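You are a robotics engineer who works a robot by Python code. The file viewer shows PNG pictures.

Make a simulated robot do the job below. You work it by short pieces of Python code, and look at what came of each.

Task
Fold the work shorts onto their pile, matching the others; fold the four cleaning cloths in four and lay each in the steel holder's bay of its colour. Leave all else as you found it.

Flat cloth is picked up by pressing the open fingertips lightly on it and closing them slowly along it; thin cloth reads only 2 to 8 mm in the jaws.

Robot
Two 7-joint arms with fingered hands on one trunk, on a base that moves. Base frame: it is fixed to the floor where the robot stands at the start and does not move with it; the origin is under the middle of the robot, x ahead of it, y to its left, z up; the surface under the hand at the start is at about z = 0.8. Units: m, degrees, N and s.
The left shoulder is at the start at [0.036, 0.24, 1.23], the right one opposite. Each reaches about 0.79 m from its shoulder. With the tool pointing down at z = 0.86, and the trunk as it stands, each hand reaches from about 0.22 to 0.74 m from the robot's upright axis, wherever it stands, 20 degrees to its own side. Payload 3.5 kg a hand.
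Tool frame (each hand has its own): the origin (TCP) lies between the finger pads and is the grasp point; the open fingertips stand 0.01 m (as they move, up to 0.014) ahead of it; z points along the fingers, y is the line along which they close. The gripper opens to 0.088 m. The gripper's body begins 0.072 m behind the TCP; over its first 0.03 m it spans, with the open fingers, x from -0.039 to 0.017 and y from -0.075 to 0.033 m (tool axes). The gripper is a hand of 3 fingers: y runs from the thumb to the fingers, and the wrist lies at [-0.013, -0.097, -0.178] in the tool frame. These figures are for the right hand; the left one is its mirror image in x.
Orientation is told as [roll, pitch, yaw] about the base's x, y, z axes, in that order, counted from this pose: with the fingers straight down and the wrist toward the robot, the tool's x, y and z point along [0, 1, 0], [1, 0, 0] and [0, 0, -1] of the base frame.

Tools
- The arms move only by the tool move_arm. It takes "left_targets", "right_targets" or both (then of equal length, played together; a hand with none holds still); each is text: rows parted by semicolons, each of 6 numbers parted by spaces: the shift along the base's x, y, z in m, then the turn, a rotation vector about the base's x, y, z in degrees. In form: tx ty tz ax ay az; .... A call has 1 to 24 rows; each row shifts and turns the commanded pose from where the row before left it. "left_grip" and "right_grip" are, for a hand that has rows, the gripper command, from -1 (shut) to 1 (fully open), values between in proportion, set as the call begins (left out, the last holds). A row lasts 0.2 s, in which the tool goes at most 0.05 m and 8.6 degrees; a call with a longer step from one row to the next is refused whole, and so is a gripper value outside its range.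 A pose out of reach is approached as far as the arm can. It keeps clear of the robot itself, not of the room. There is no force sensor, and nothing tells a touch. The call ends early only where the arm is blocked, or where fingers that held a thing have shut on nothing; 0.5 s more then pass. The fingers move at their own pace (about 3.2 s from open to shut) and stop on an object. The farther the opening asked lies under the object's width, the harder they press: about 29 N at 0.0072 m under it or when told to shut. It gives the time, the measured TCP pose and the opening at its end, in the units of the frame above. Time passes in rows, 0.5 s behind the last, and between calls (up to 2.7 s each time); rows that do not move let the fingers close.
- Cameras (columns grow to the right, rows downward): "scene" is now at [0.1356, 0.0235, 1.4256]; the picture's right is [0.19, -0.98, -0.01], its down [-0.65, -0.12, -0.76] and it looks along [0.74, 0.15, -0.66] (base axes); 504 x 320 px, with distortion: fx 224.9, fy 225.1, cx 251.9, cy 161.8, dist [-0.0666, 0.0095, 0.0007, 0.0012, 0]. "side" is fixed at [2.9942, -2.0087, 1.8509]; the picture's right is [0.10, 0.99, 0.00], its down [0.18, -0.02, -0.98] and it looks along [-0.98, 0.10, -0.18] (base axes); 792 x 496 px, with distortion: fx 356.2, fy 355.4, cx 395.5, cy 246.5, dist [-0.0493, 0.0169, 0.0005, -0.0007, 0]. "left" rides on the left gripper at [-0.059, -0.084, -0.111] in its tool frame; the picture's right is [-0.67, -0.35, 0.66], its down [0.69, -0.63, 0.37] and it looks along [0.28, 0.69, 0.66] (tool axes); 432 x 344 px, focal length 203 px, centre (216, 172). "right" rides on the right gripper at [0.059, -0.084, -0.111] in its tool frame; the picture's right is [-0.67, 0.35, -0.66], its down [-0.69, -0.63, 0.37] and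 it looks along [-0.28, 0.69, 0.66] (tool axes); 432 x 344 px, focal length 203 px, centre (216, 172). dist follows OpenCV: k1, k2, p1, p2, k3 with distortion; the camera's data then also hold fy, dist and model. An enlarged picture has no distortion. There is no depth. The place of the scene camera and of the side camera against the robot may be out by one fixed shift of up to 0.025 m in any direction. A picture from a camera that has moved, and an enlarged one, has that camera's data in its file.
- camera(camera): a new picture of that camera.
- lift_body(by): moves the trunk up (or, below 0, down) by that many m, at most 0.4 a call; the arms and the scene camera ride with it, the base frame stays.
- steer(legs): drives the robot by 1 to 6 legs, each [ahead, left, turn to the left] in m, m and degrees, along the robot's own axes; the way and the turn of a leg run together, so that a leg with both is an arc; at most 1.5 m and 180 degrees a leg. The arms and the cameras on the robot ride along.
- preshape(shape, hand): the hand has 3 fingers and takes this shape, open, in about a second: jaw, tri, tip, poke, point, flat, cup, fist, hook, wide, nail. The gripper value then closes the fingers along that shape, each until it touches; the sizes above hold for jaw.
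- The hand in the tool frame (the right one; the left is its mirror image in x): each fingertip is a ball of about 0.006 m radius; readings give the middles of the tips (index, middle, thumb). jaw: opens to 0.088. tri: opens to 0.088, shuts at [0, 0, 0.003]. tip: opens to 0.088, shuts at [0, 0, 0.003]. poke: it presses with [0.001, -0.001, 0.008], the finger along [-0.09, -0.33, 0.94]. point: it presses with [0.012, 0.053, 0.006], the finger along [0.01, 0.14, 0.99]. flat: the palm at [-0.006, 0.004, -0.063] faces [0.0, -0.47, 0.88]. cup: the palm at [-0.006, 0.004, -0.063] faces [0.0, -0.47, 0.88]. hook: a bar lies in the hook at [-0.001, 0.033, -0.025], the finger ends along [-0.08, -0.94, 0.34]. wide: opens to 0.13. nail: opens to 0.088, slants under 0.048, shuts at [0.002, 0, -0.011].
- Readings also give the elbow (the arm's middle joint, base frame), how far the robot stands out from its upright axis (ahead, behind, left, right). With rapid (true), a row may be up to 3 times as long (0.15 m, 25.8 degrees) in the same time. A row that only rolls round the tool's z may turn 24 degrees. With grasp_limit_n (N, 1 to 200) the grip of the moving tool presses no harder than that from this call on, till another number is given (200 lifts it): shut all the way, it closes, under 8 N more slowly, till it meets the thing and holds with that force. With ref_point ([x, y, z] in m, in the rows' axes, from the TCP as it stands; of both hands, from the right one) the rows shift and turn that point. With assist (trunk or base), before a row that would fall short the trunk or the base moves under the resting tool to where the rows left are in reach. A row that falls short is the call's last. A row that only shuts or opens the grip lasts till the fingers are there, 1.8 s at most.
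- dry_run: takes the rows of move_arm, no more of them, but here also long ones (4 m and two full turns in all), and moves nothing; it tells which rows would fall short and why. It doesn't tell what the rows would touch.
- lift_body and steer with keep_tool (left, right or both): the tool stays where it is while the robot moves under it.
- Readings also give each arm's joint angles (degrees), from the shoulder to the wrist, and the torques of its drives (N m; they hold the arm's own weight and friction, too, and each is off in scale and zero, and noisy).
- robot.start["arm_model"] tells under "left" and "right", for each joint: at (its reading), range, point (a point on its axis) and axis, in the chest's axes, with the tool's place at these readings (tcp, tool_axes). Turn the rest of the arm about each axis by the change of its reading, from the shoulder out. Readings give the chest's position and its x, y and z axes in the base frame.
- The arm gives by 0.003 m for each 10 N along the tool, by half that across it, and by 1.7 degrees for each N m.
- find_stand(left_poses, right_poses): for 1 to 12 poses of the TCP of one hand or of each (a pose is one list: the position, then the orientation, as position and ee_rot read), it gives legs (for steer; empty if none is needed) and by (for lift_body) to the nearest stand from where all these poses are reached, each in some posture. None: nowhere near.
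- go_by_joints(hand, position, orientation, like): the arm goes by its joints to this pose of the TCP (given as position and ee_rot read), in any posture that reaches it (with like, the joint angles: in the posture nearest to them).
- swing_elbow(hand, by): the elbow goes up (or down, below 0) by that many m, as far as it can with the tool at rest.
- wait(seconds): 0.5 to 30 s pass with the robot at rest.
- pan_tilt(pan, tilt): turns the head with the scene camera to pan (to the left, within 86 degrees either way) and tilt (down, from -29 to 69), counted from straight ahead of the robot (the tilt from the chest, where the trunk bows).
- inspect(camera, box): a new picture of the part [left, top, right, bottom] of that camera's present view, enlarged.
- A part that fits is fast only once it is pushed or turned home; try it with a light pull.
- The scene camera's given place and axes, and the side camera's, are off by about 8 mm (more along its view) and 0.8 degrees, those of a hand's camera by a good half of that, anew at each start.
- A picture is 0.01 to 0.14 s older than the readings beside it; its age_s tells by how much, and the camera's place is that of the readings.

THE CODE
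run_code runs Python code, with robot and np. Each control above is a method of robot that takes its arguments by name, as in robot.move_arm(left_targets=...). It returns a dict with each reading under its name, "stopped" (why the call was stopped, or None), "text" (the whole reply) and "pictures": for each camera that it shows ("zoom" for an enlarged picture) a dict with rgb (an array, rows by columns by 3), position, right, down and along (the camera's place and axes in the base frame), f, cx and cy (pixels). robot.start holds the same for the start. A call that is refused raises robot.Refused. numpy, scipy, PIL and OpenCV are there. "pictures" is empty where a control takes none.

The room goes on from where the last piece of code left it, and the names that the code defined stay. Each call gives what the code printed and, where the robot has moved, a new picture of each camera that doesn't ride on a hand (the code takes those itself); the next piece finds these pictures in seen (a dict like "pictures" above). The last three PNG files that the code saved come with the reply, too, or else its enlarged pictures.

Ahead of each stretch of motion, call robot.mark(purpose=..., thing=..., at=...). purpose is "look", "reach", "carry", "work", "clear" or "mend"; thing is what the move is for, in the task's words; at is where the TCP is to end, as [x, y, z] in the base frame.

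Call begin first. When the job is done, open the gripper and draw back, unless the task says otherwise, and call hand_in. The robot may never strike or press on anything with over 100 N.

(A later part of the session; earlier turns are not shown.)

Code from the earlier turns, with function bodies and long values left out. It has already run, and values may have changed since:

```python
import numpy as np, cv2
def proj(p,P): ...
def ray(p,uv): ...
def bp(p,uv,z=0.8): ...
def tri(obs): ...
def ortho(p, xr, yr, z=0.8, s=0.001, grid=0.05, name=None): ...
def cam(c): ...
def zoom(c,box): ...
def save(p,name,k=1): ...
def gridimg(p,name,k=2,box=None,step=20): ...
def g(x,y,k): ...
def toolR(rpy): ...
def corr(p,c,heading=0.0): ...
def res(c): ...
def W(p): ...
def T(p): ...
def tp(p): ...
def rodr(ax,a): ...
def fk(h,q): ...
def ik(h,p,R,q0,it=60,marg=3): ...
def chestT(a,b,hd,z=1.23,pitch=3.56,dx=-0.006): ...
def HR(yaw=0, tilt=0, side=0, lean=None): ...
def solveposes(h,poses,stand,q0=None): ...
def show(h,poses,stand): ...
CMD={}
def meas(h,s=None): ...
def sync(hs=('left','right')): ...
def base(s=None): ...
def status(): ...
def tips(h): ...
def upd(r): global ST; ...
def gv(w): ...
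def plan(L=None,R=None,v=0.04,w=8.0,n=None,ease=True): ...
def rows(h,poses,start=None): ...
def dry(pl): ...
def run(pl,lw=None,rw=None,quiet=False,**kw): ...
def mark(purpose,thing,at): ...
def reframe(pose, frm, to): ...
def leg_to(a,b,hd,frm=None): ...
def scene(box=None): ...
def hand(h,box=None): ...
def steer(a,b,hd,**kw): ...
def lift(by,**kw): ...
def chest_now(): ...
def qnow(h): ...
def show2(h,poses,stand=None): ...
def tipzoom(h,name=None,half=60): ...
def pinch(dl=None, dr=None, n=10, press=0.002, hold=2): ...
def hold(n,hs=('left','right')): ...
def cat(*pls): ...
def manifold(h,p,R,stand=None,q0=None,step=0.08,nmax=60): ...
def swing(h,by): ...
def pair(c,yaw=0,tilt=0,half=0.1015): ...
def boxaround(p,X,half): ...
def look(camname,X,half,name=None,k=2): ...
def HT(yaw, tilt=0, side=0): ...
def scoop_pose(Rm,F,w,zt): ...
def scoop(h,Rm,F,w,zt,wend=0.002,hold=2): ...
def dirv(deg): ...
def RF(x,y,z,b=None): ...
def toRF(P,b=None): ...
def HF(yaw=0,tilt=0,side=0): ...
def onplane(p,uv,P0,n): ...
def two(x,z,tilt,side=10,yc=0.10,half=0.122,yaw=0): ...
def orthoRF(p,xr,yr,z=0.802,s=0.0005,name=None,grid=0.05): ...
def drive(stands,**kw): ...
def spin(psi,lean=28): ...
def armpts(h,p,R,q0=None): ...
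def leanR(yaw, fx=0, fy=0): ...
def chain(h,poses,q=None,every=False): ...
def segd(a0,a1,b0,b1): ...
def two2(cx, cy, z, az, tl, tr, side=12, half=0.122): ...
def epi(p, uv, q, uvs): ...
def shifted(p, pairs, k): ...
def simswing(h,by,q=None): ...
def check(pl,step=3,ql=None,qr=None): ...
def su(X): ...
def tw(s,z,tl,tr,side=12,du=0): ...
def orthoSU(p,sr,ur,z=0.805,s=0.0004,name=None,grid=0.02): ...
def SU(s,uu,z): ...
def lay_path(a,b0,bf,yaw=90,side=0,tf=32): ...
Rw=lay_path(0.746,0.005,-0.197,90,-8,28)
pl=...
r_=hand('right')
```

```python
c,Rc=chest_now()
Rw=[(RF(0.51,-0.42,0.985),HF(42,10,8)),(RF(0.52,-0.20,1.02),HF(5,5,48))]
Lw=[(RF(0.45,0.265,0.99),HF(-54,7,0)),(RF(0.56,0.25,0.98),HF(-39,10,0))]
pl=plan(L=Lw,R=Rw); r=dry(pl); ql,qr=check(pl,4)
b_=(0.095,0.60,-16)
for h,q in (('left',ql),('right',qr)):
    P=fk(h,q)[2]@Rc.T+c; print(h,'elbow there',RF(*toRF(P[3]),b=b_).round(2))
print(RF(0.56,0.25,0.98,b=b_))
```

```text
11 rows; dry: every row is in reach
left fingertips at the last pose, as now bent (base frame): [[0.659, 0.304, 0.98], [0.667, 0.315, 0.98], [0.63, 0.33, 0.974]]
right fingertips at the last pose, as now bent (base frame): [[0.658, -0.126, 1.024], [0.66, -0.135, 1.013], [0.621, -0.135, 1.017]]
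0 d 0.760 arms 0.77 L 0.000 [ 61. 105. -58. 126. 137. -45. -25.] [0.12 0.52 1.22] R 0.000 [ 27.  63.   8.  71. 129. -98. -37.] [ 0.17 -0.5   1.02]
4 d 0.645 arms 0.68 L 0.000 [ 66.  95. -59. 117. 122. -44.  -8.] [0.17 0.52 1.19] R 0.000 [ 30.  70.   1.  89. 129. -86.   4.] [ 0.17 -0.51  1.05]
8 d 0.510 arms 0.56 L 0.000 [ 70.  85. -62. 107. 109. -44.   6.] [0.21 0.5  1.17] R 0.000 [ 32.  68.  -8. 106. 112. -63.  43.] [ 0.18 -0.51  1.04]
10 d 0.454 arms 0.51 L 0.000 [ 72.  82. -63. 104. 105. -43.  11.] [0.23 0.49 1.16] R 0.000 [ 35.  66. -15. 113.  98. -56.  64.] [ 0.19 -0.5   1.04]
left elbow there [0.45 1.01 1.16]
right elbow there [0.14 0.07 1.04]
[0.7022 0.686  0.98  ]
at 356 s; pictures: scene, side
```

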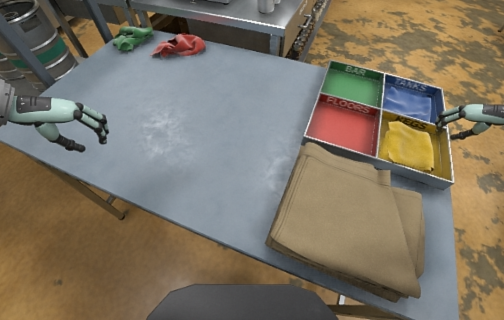

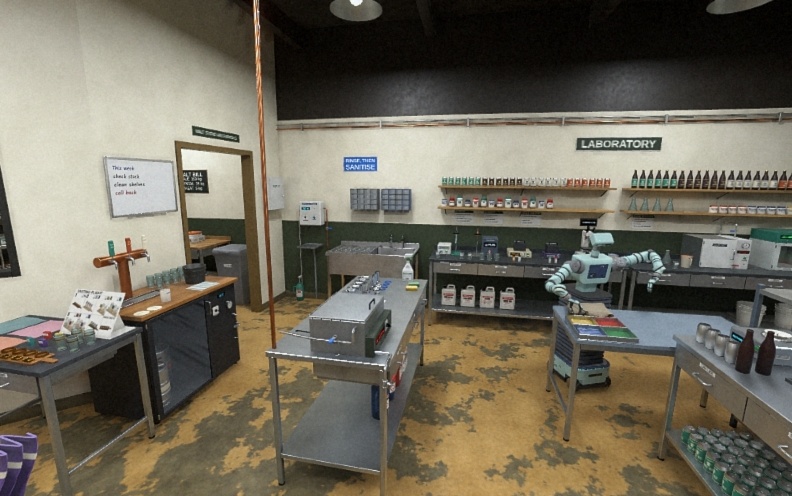

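```python
mark('reach','red cloth',[0.85,0.76,0.81])
run(pl)
drive([(0.093,0.56,-16)])
zs=look('scene',[0.92,0.72,0.82],28,'z.png',2)
l=look('left',[0.92,0.72,0.82],55,'l.png',2)
r_=look('right',[0.92,0.72,0.82],35,'r.png',2)
```

```text
t 358.3 base [ 0.094  0.057 21.9  ] chest z 1.1381 stopped None
  left [0.5199 0.4979 0.9804] off [-0.2 -0.1  0.4] 0.3deg w 0.0273 elbow [0.12  0.604 1.163] q [71.0, 81.9, -61.4, 104.6, 104.5, -44.8, 12.0]
  right [0.651  0.0656 1.0203] off [0.1 0.  0.3] 0.3deg w 0.0275 elbow [ 0.455 -0.334  1.041] q [35.1, 67.0, -14.2, 113.7, 98.6, -55.7, 64.3]
t 361.8 base [  0.084   0.574 -15.1  ] chest z 1.1381 stopped None
  left [0.693  0.6694 0.9797] off [0. 0. 0.] 0.0deg w 0.0273 elbow [0.436 0.993 1.163] q [70.9, 81.9, -61.4, 104.5, 104.4, -44.7, 12.0]
  right [0.5388 0.2448 1.0208] off [0. 0. 0.] 0.0deg w 0.0275 elbow [0.143 0.041 1.041] q [35.1, 67.0, -14.2, 113.7, 98.7, -55.7, 64.3]
at 362 s; pictures: scene, side, z.png, l.png, r.png
```

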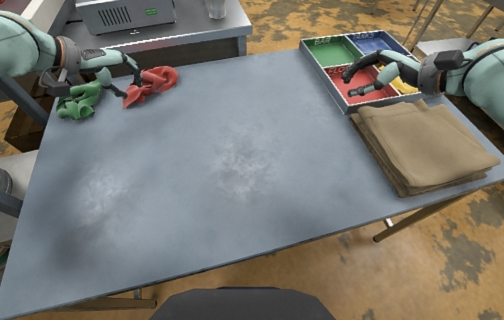

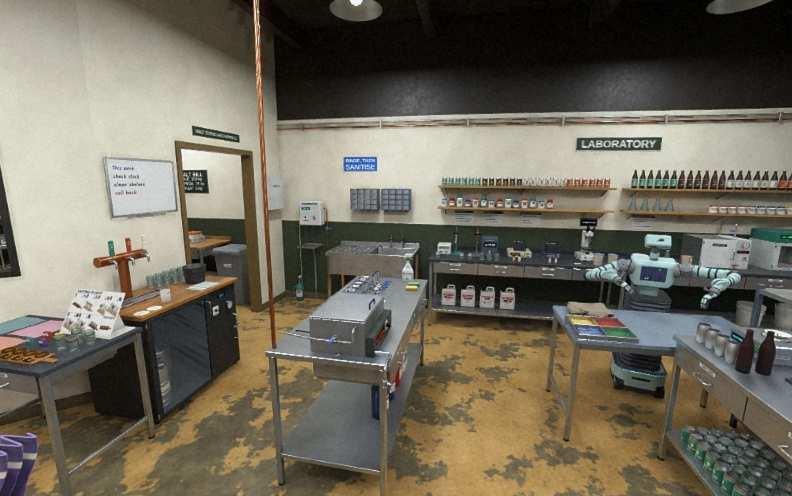

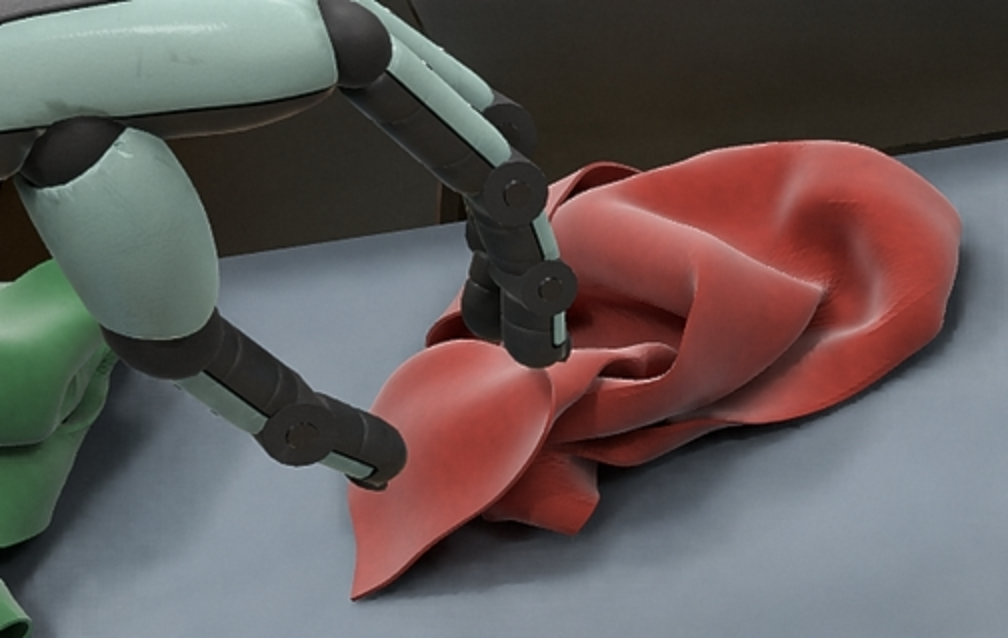

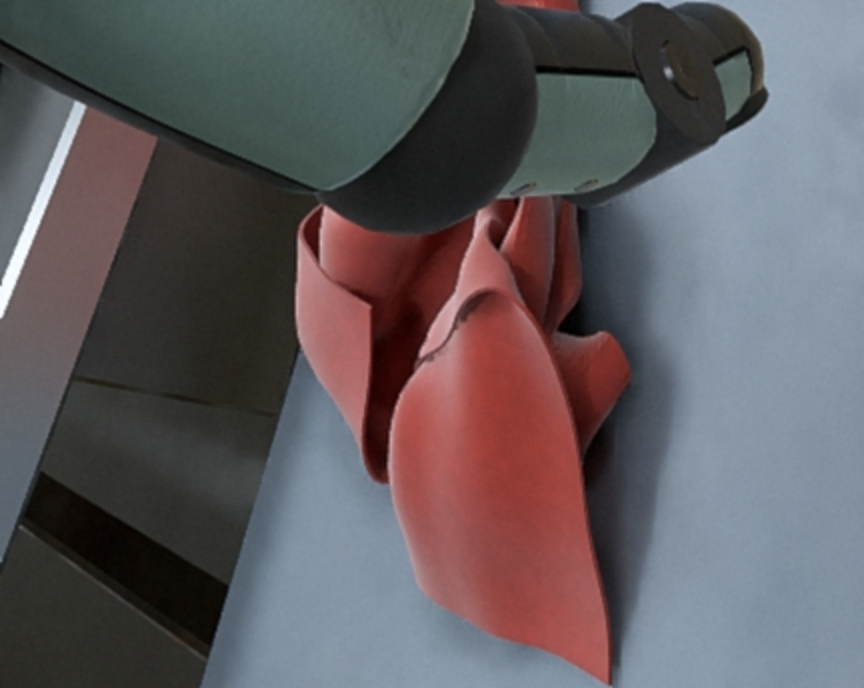

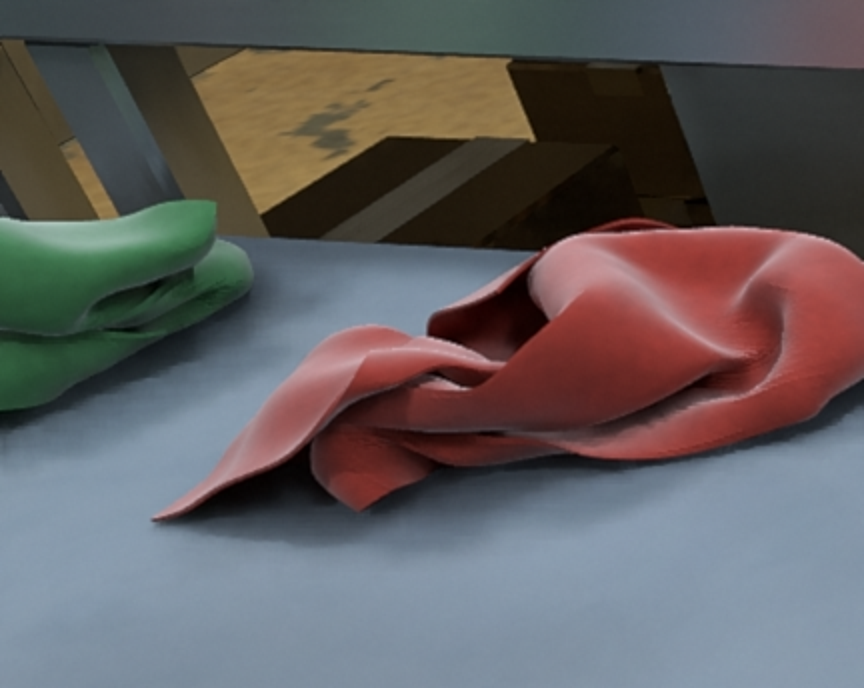

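```python
X,e=tri([(l,g(611,685,2)),(r_,g(152,520,2))]); print('tip l/r',X.round(4),e)
X2,e=tri([(l,g(611,685,2)),(zs,g(352,600,2))]); print('tip l/s',X2.round(4),e)
print('on table',bp(l,g(611,685,2),0.802).round(4),bp(r_,g(152,520,2),0.802).round(4),bp(zs,g(352,600,2),0.802).round(4))
E1=[g(*v,2) for v in [(152,520),(175,515),(235,480),(290,455),(330,415),(355,380),(368,352)]]
for b in [(606,600),(592,530),(578,440),(556,360),(520,300)]:
    P,e=epi(l,g(*b,2),r_,E1); print('E1',P.round(4),round(e,1))
for b in [(540,650),(480,628),(428,598)]: print('E2',bp(l,g(*b,2),0.803).round(4))
ortho(l,(0.80,1.0),(0.62,0.84),z=0.805,s=0.0003,grid=0.02,name='o.png')
sa=look('side',[0.92,0.72,0.82],12,'z2.png',1.5)
```

```text
tip l/r [0.8534 0.7804 0.7951] [array([0.1, 0.1]), array([ 0.1, -0. ])]
tip l/s [0.8595 0.7838 0.7853] [array([4.1, 5.3]), array([ 1.6, -4.6])]
on table [0.8469 0.7788 0.802 ] [0.8448 0.7688 0.802 ] [0.8359 0.7759 0.802 ]
E1 [0.8538 0.7638 0.8014] 0.1
E1 [0.8559 0.7503 0.8084] 0.2
E1 [0.8589 0.7322 0.8161] 0.2
E1 [0.8619 0.7159 0.8262] 0.3
E1 [0.8681 0.7045 0.8373] 0.2
E2 [0.8719 0.7786 0.803 ]
E2 [0.8959 0.7801 0.803 ]
E2 [0.9198 0.7792 0.803 ]
at 362 s; pictures: o.png, z2.png
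```

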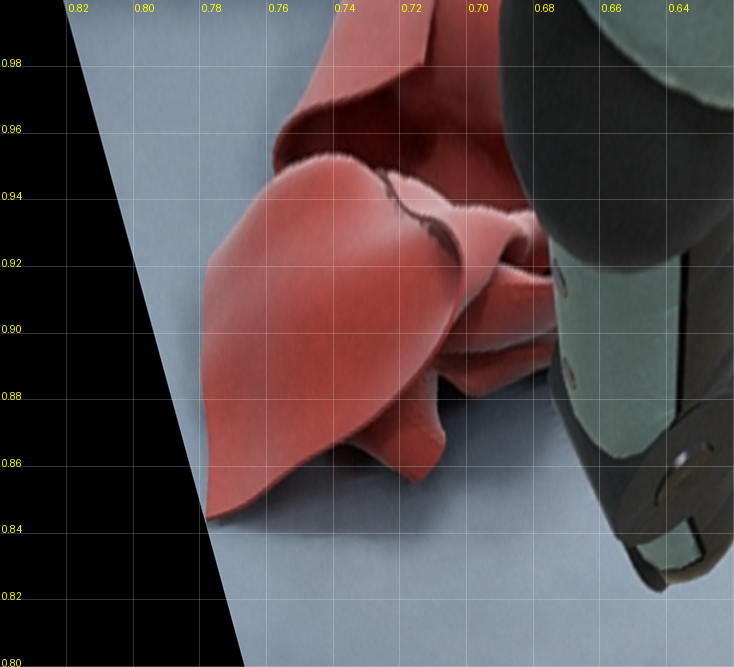

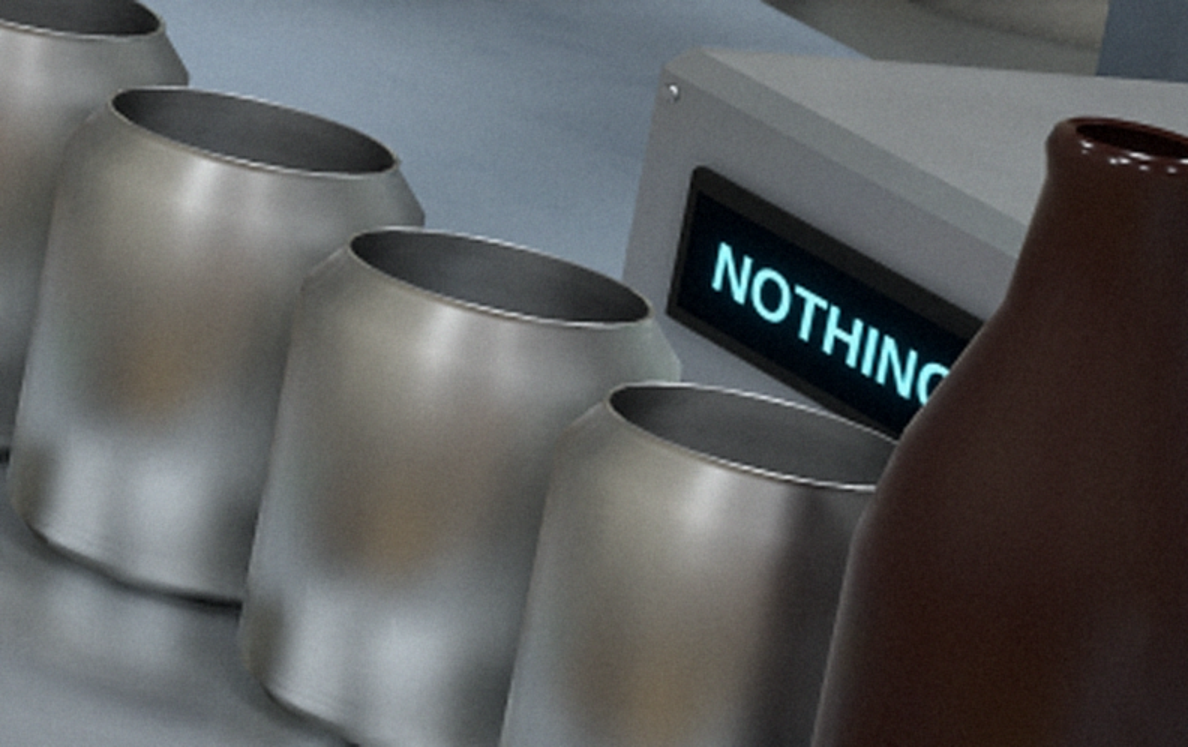

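```python
drive([(0.098,0.572,-22)])
c,Rc=chest_now()
tipP=np.array([0.848,0.778,0.802]); ya=-38
dv=np.array([np.cos(np.radians(ya)),np.sin(np.radians(ya)),0])
Pp=tipP+0.025*dv; Pp[2]=0.8095; Rp=HT(ya,0,3)
Lw=[(np.array([0.82,0.735,0.92]),HT(ya-6,5,3)),(Pp+[0,0,0.045],Rp)]
pl=plan(L=Lw); r=dry(pl); ql,qr=check(pl,3); chain('left',Lw+[(Pp,Rp)])
P=fk('left',ql)[2]@Rc.T+c; print('elbow',P[3].round(2))
```

```text
t 363.2 base [  0.099   0.571 -21.6  ] chest z 1.138 stopped None
  left [0.7151 0.594  0.9792] off [0. 0. 0.] 0.0deg w 0.0273 elbow [0.497 0.947 1.163] q [71.0, 81.8, -61.4, 104.5, 104.4, -44.7, 12.0]
  right [0.5119 0.1906 1.0201] off [0. 0. 0.] 0.0deg w 0.0275 elbow [0.095 0.036 1.041] q [35.1, 67.0, -14.2, 113.7, 98.7, -55.7, 64.3]
8 rows; dry: every row is in reach
left fingertips at the last pose, as now bent (base frame): [[1.063, 0.449, 0.852], [1.075, 0.457, 0.852], [1.045, 0.484, 0.853]]
0 d 0.476 arms 0.53 L 0.000 [ 70.  83. -61. 102. 107. -45.   9.] [0.23 0.5  1.16] R 0.000 [ 36.  67. -15. 113.  98. -56.  64.] [ 0.2  -0.5   1.04]
3 d 0.594 arms 0.64 L 0.000 [ 65.  84. -62.  88. 112. -44.  -1.] [0.22 0.5  1.15] R 0.000 [ 36.  67. -15. 113.  98. -56.  64.] [ 0.2  -0.5   1.04]
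6 d 0.681 arms 0.72 L 0.000 [ 64.  71. -63.  61. 113. -47.  -9.] [0.26 0.48 1.11] R 0.000 [ 36.  67. -15. 113.  98. -56.  64.] [ 0.2  -0.5   1.04]
7 d 0.694 arms 0.74 L 0.000 [ 64.  67. -63.  54. 114. -48. -11.] [0.27 0.46 1.1 ] R 0.000 [ 36.  67. -15. 113.  98. -56.  64.] [ 0.2  -0.5   1.04]
   left [0.61  0.418 0.92 ] err 0.000/0.000 [ 64.  81. -62.  79. 111. -44.  -3.] el [0.23 0.5  1.14] wr [0.51 0.46 1.09]
   left [0.644 0.461 0.854] err 0.000/0.000 [ 64.  67. -63.  54. 114. -48. -11.] el [0.27 0.46 1.1 ] wr [0.55 0.49 1.03]
   left [0.644 0.461 0.81 ] err 0.000/0.000 [ 61.  62. -62.  48. 115. -44. -17.] el [0.28 0.45 1.07] wr [0.55 0.49 0.99]
elbow [0.52 0.9  1.1 ]
at 363 s; pictures: scene, side
```

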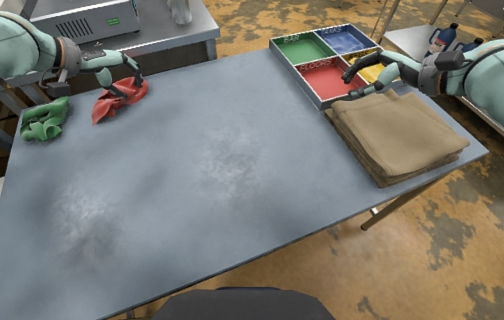

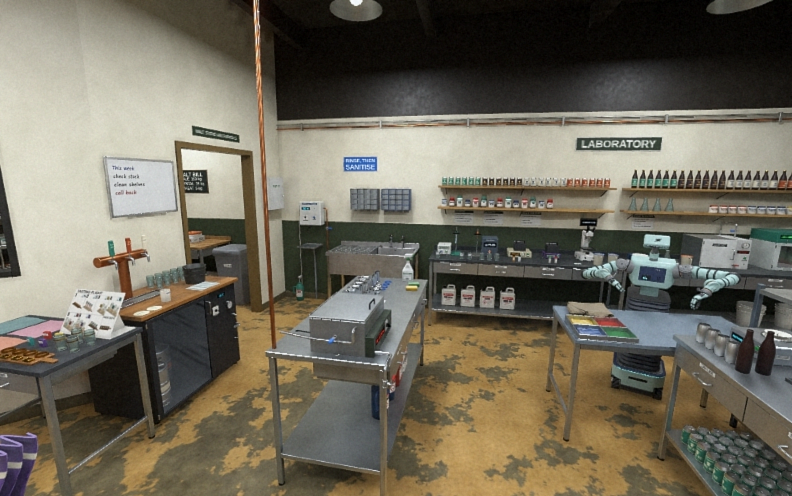

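```python
l0=look('left',tipP,50)
run(pl,lw=0.028)
l=look('left',tipP+[0.02,-0.015,0],75,'l.png',2)
ortho(l,(0.80,0.96),(0.68,0.84),z=0.802,s=0.00025,grid=0.02,name='o.png')
r_=look('right',tipP+[0.02,-0.015,0.01],25,'r.png',2)
```

```text
t 365.3 base [  0.099   0.571 -21.6  ] chest z 1.1381 stopped None
  left [0.8667 0.7641 0.8542] off [-1.   1.5 -0.3] 0.1deg w 0.0286 elbow [0.52  0.907 1.096] q [63.1, 67.6, -60.9, 55.9, 112.2, -48.4, -9.7]
  right [0.5107 0.1915 1.0209] off [-1.1  0.9  0.8] 0.1deg w 0.0275 elbow [0.095 0.036 1.041] q [35.0, 67.1, -14.1, 113.8, 98.6, -55.7, 64.3]
at 365 s; pictures: scene, side, l.png, o.png, r.png
```

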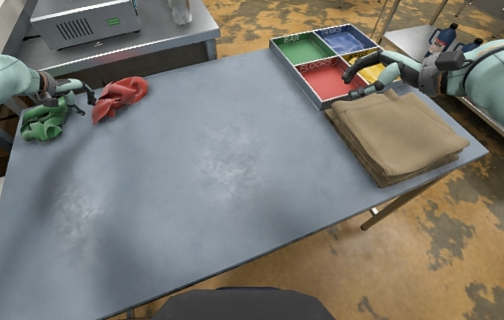

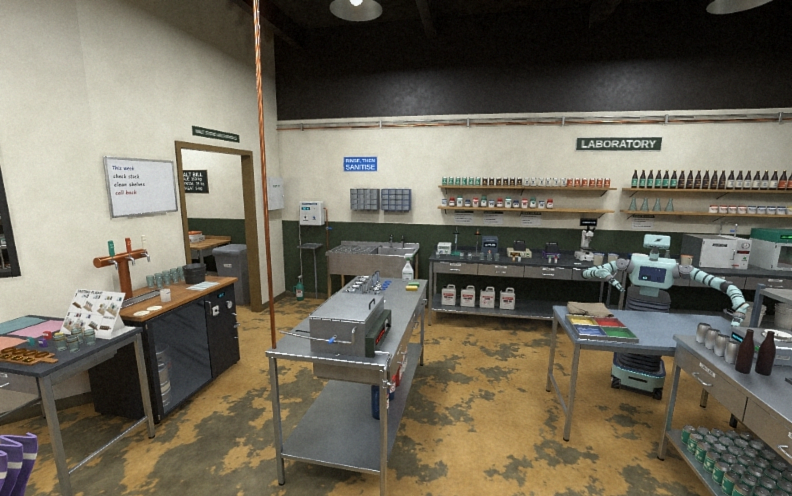

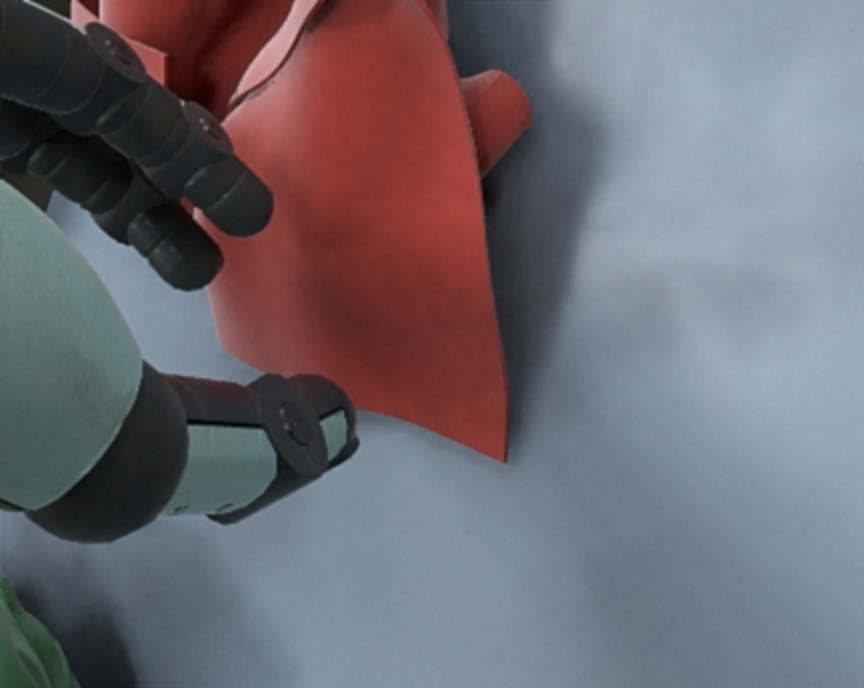

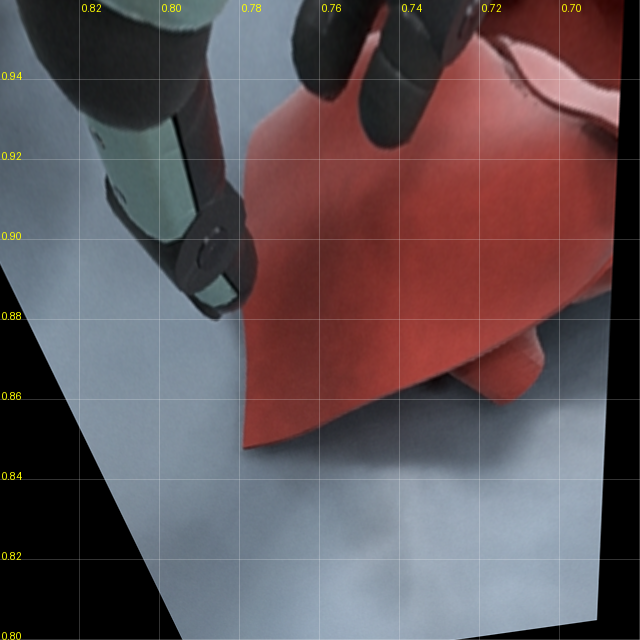

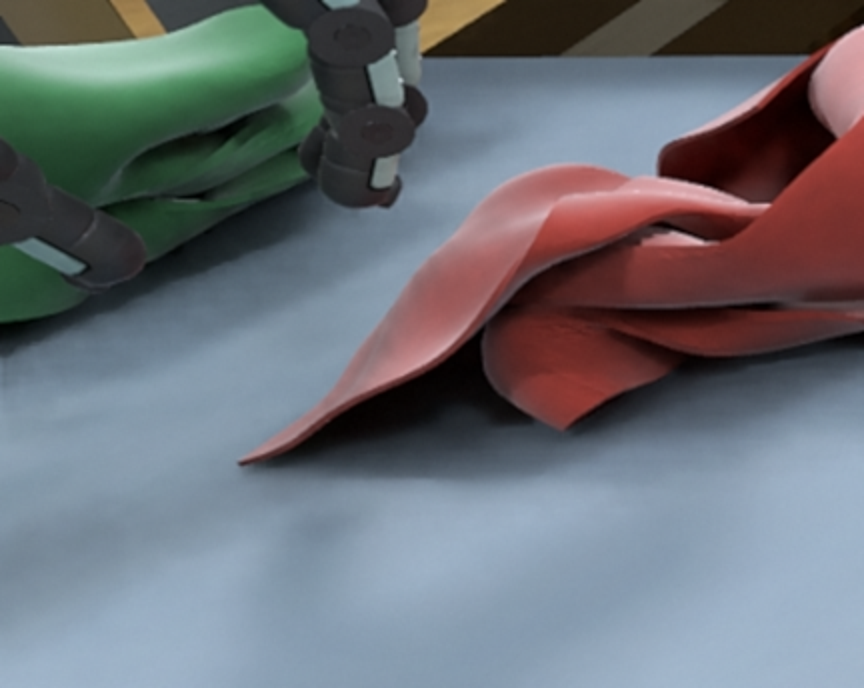

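```python
Pp=np.array([0.848,0.779,0])+0.0235*dv+[0.001,0.001,0.8095]
run(plan(L=[(Pp,Rp)],v=0.011))
tz=tipzoom('left','t.png',60)
r_=look('right',tipP+[0.02,-0.015,0.01],20,'r.png',2)
```

```text
t 367.0 base [  0.099   0.571 -21.6  ] chest z 1.138 stopped None
  left [0.8668 0.7661 0.8125] off [-0.7  0.6  3. ] 0.4deg w 0.029 elbow [0.522 0.895 1.074] q [60.6, 63.4, -61.4, 50.2, 113.9, -44.0, -16.5]
  right [0.5103 0.191  1.0208] off [-1.6  0.3  0.7] 0.1deg w 0.0275 elbow [0.095 0.036 1.041] q [35.1, 67.0, -14.2, 113.7, 98.7, -55.7, 64.3]
at 367 s; pictures: scene, side, t.png, r.png
```

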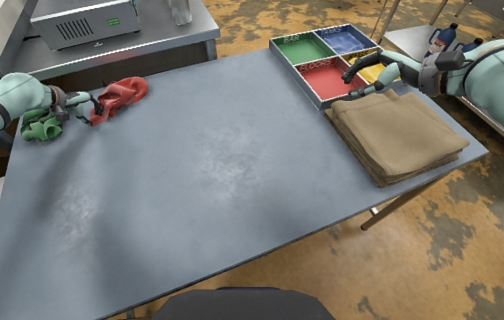

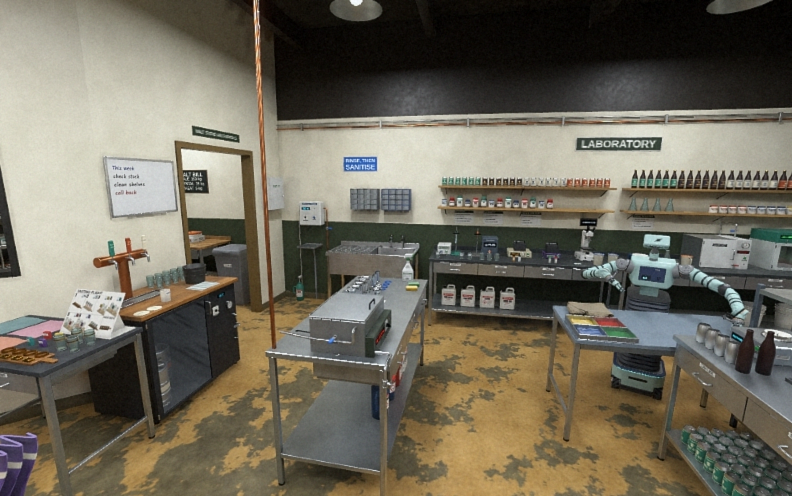

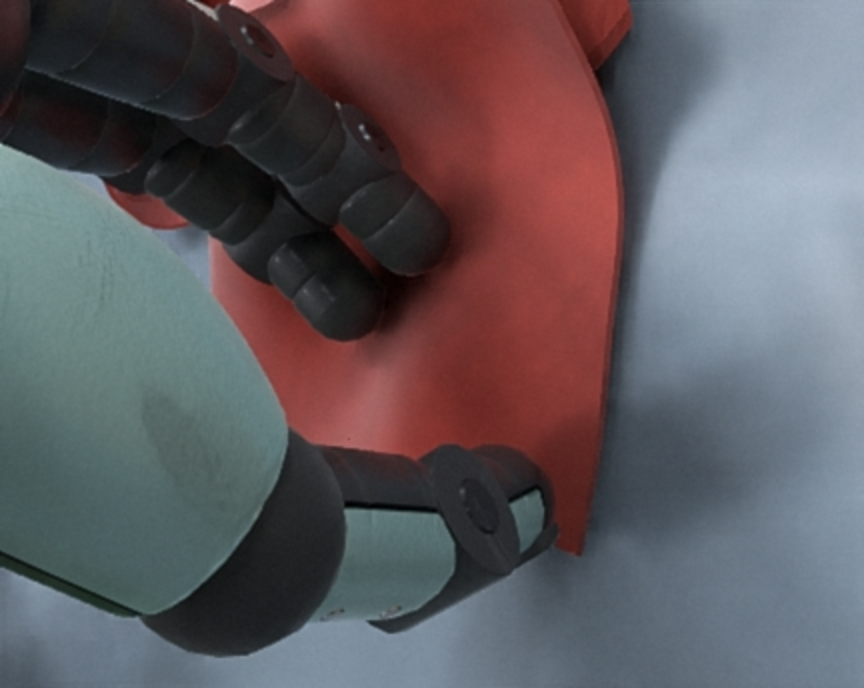

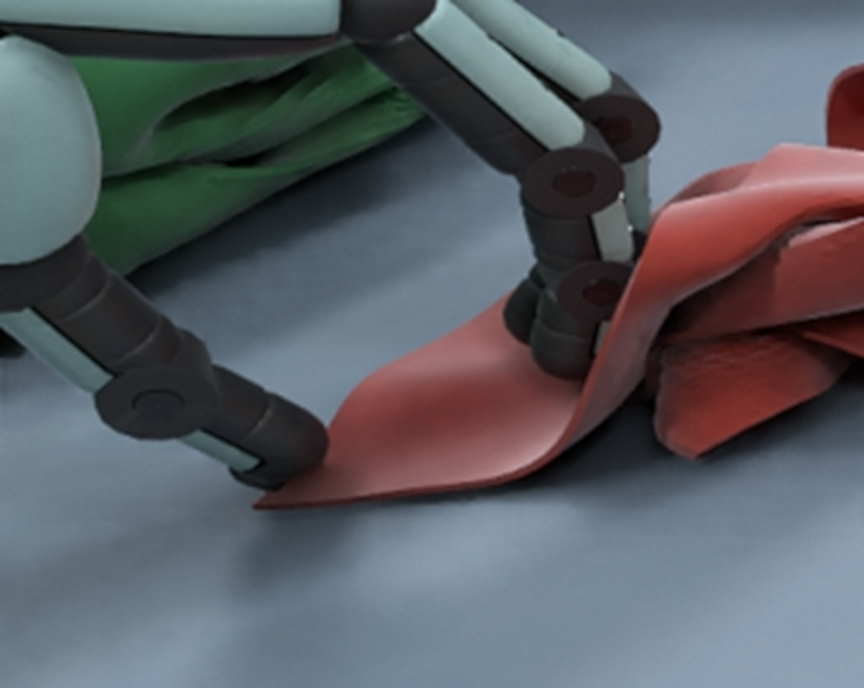

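```python
pinch(dl=[0,0,0],n=6,press=0.0)
tz0=tipzoom('left','t0.png',60)
p,R=CMD['left']
mark('work','red cloth',RF(0.54,0.10,1.20))
run(plan(L=[(p+[-0.008,0.003,0.04],R)],v=0.012))
tz=tipzoom('left','t.png',60)
r_=look('right',tipP+[0.02,-0.015,0.03],24,'r.png',2)
```

```text
t 370.5 base [  0.099   0.571 -21.6  ] chest z 1.1379 stopped None
  left [0.867  0.7666 0.8113] off [-0.5  1.1  1.8] 0.3deg w 0.0 elbow [0.522 0.895 1.074] q [60.6, 63.4, -61.6, 50.2, 113.8, -44.1, -16.4]
  right [0.511  0.1912 1.0208] off [-0.9  0.6  0.7] 0.1deg w 0.0275 elbow [0.095 0.036 1.041] q [35.1, 67.1, -14.1, 113.7, 98.7, -55.7, 64.3]
t 372.0 base [  0.099   0.571 -21.6  ] chest z 1.1378 stopped None
  left [0.8585 0.7696 0.8496] off [-1.   1.   0.1] 0.3deg w 0.0 elbow [0.515 0.917 1.099] q [62.0, 69.8, -62.2, 59.2, 112.0, -46.3, -9.1]
  right [0.5112 0.1916 1.0208] off [-0.7  0.9  0.7] 0.1deg w 0.0275 elbow [0.095 0.036 1.041] q [35.1, 67.1, -14.1, 113.8, 98.7, -55.7, 64.3]
at 372 s; pictures: scene, side, t0.png, t.png, r.png
```

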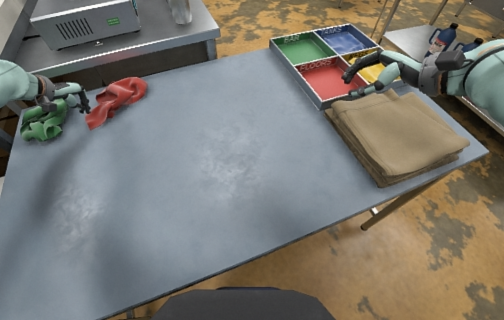

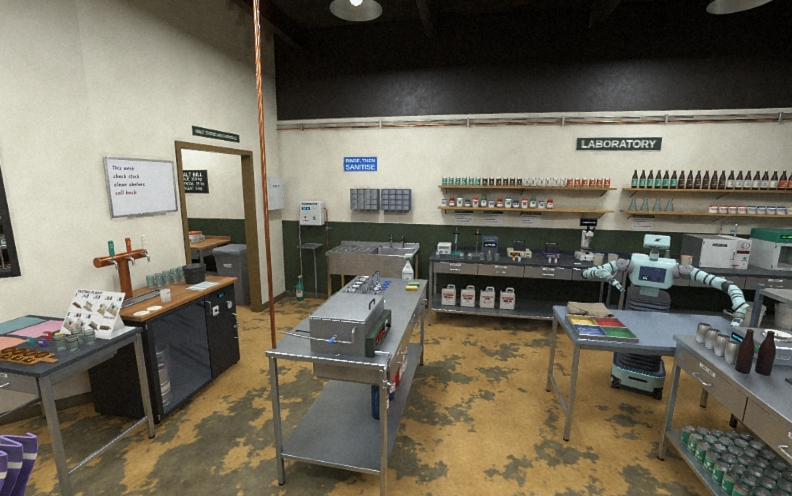

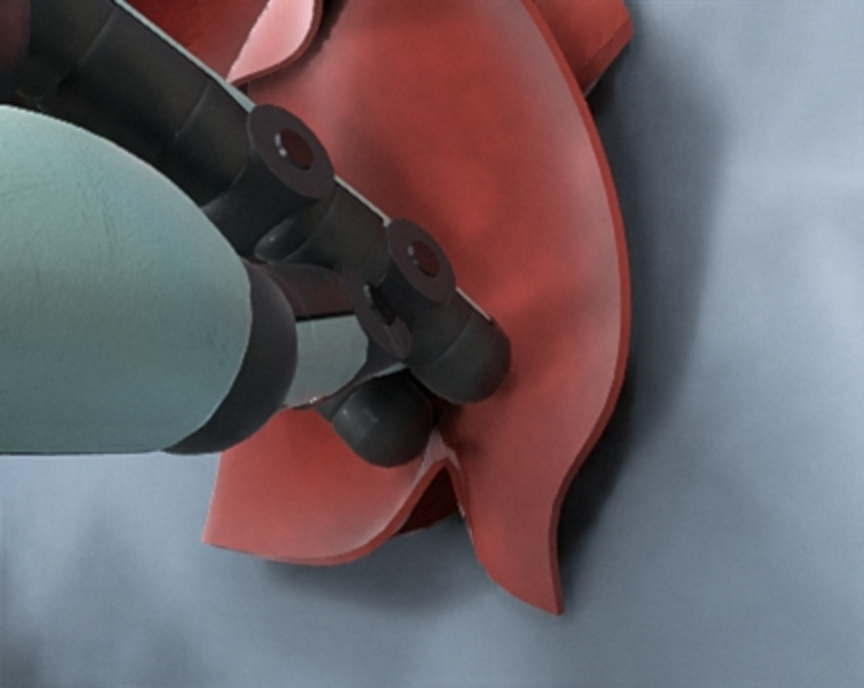

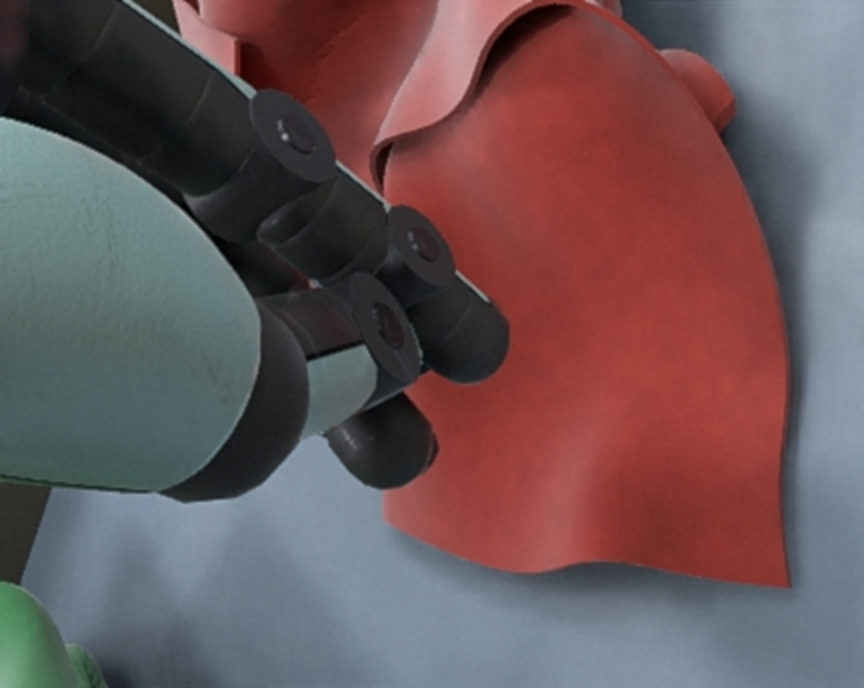

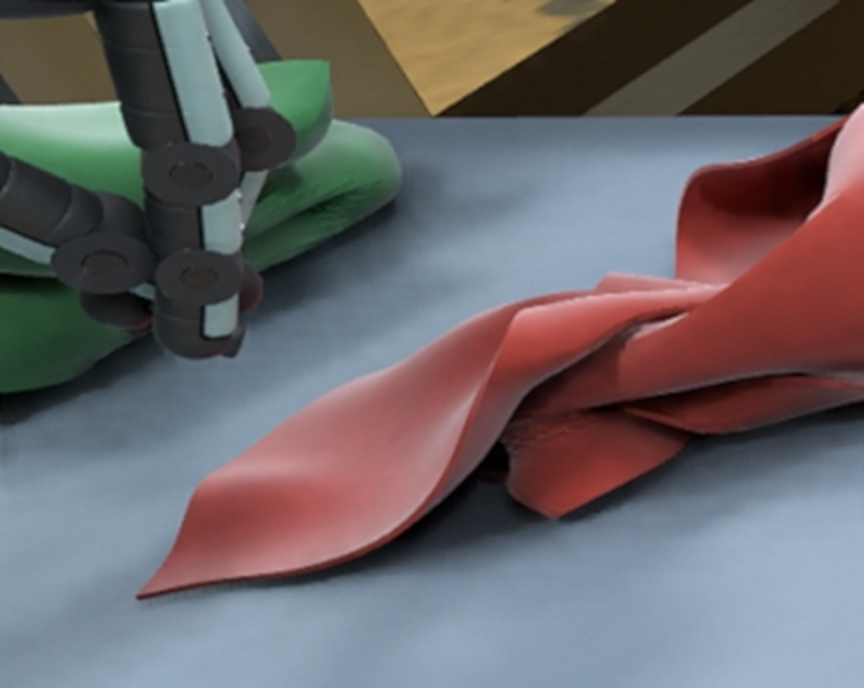

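```python
K2=np.array([0.95,0.72,0.85])
l=hand('left'); save(l,'l.png',2)
zs=look('scene',[0.92,0.73,0.83],26,'z.png',2)
r_=look('right',[0.93,0.72,0.83],30,'r.png',2)
```

```text
at 372 s; pictures: l.png, z.png, r.png
```

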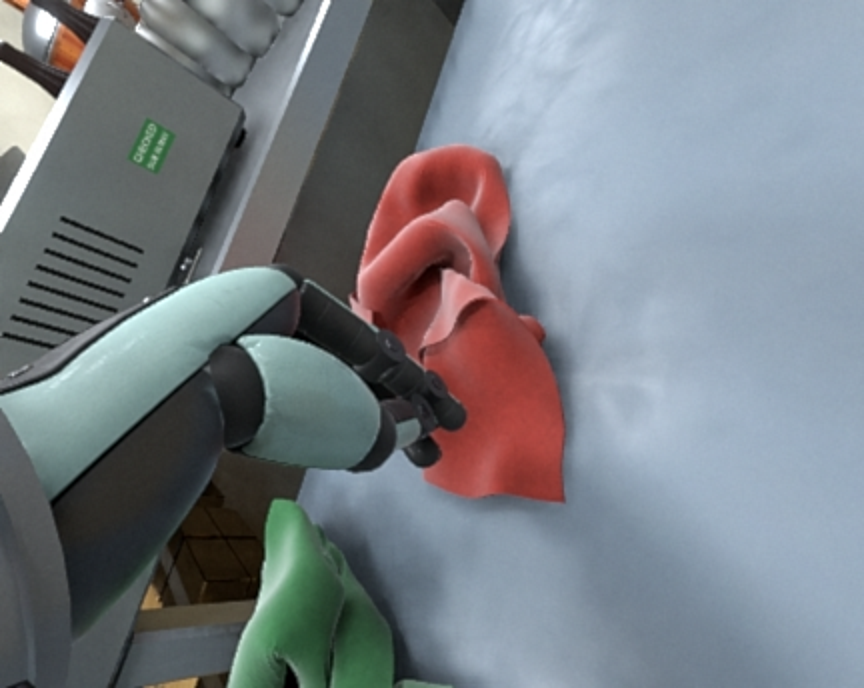

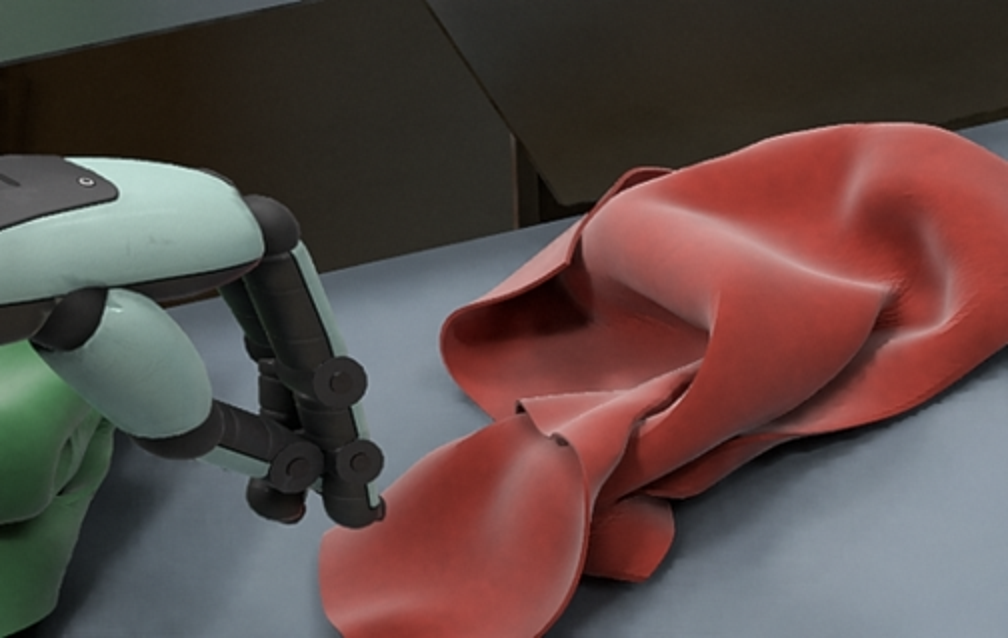

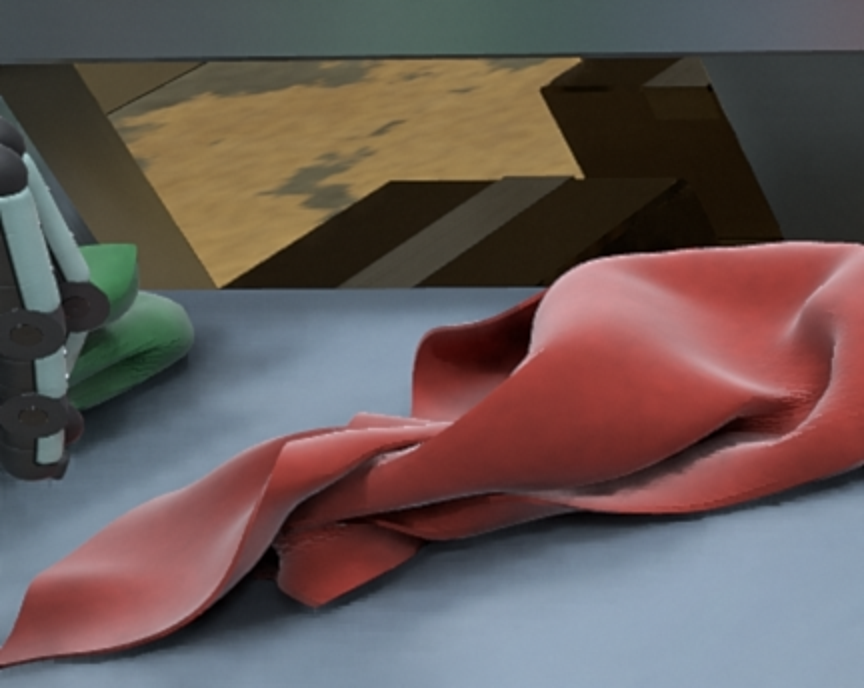

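```python
l2=look('left',[0.85,0.78,0.805],70)
ortho(l2,(0.80,0.94),(0.70,0.84),z=0.802,s=0.0002,grid=0.02,name='o.png')
print(bp(l,g(565,502,2),0.802).round(4))
r_=look('right',[0.85,0.78,0.81],16,'r.png',2)
```

```text
[0.8297 0.7855 0.802 ]
at 372 s; pictures: o.png, r.png
```

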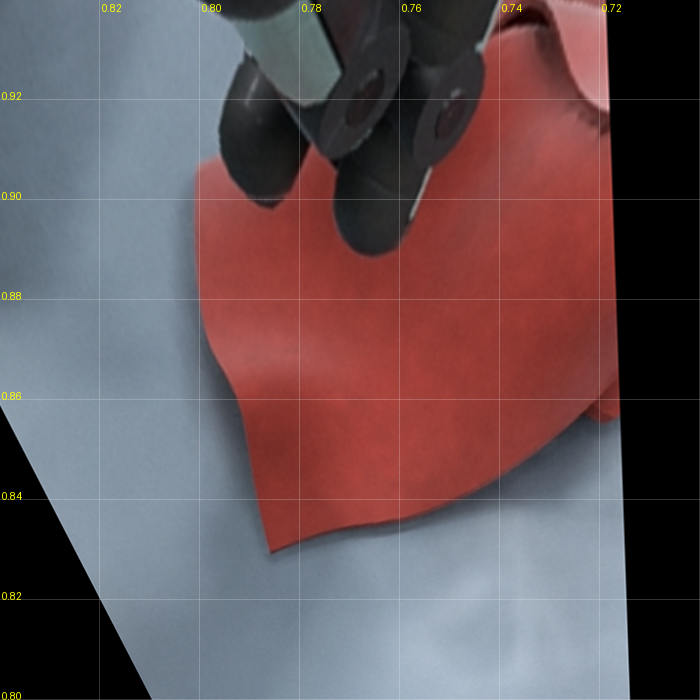

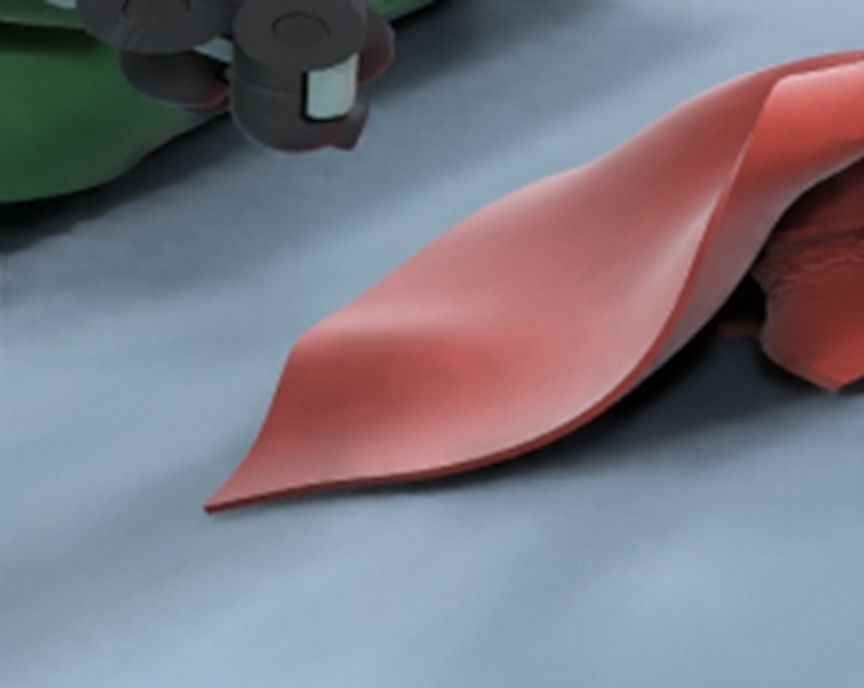

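```python
ya=-30; dv=np.array([np.cos(np.radians(ya)),np.sin(np.radians(ya)),0])
Pp=np.array([0.8297,0.7858,0])+0.0295*dv+[0.0005,-0.0012,0.8095]; Rp=HT(ya,3,0)
mark('mend','red cloth',Pp)
run(plan(L=[(Pp+[0,0,0.028],Rp),(Pp,Rp)],v=[0.006,0.008]),lw=0.031)
tz=tipzoom('left','t.png',60)
r_=look('right',[0.85,0.78,0.81],16,'r.png',2)
```

```text
t 373.9 base [  0.099   0.571 -21.6  ] chest z 1.138 stopped None
  left [0.8547 0.7712 0.8123] off [-1.1  1.3  2.8] 0.3deg w 0.0307 elbow [0.509 0.921 1.08 ] q [57.5, 68.4, -63.0, 59.7, 106.8, -36.1, -2.3]
  right [0.5101 0.191  1.0209] off [-1.8  0.4  0.8] 0.1deg w 0.0275 elbow [0.095 0.036 1.041] q [35.1, 67.0, -14.2, 113.7, 98.7, -55.7, 64.3]
at 374 s; pictures: scene, side, t.png, r.png
```

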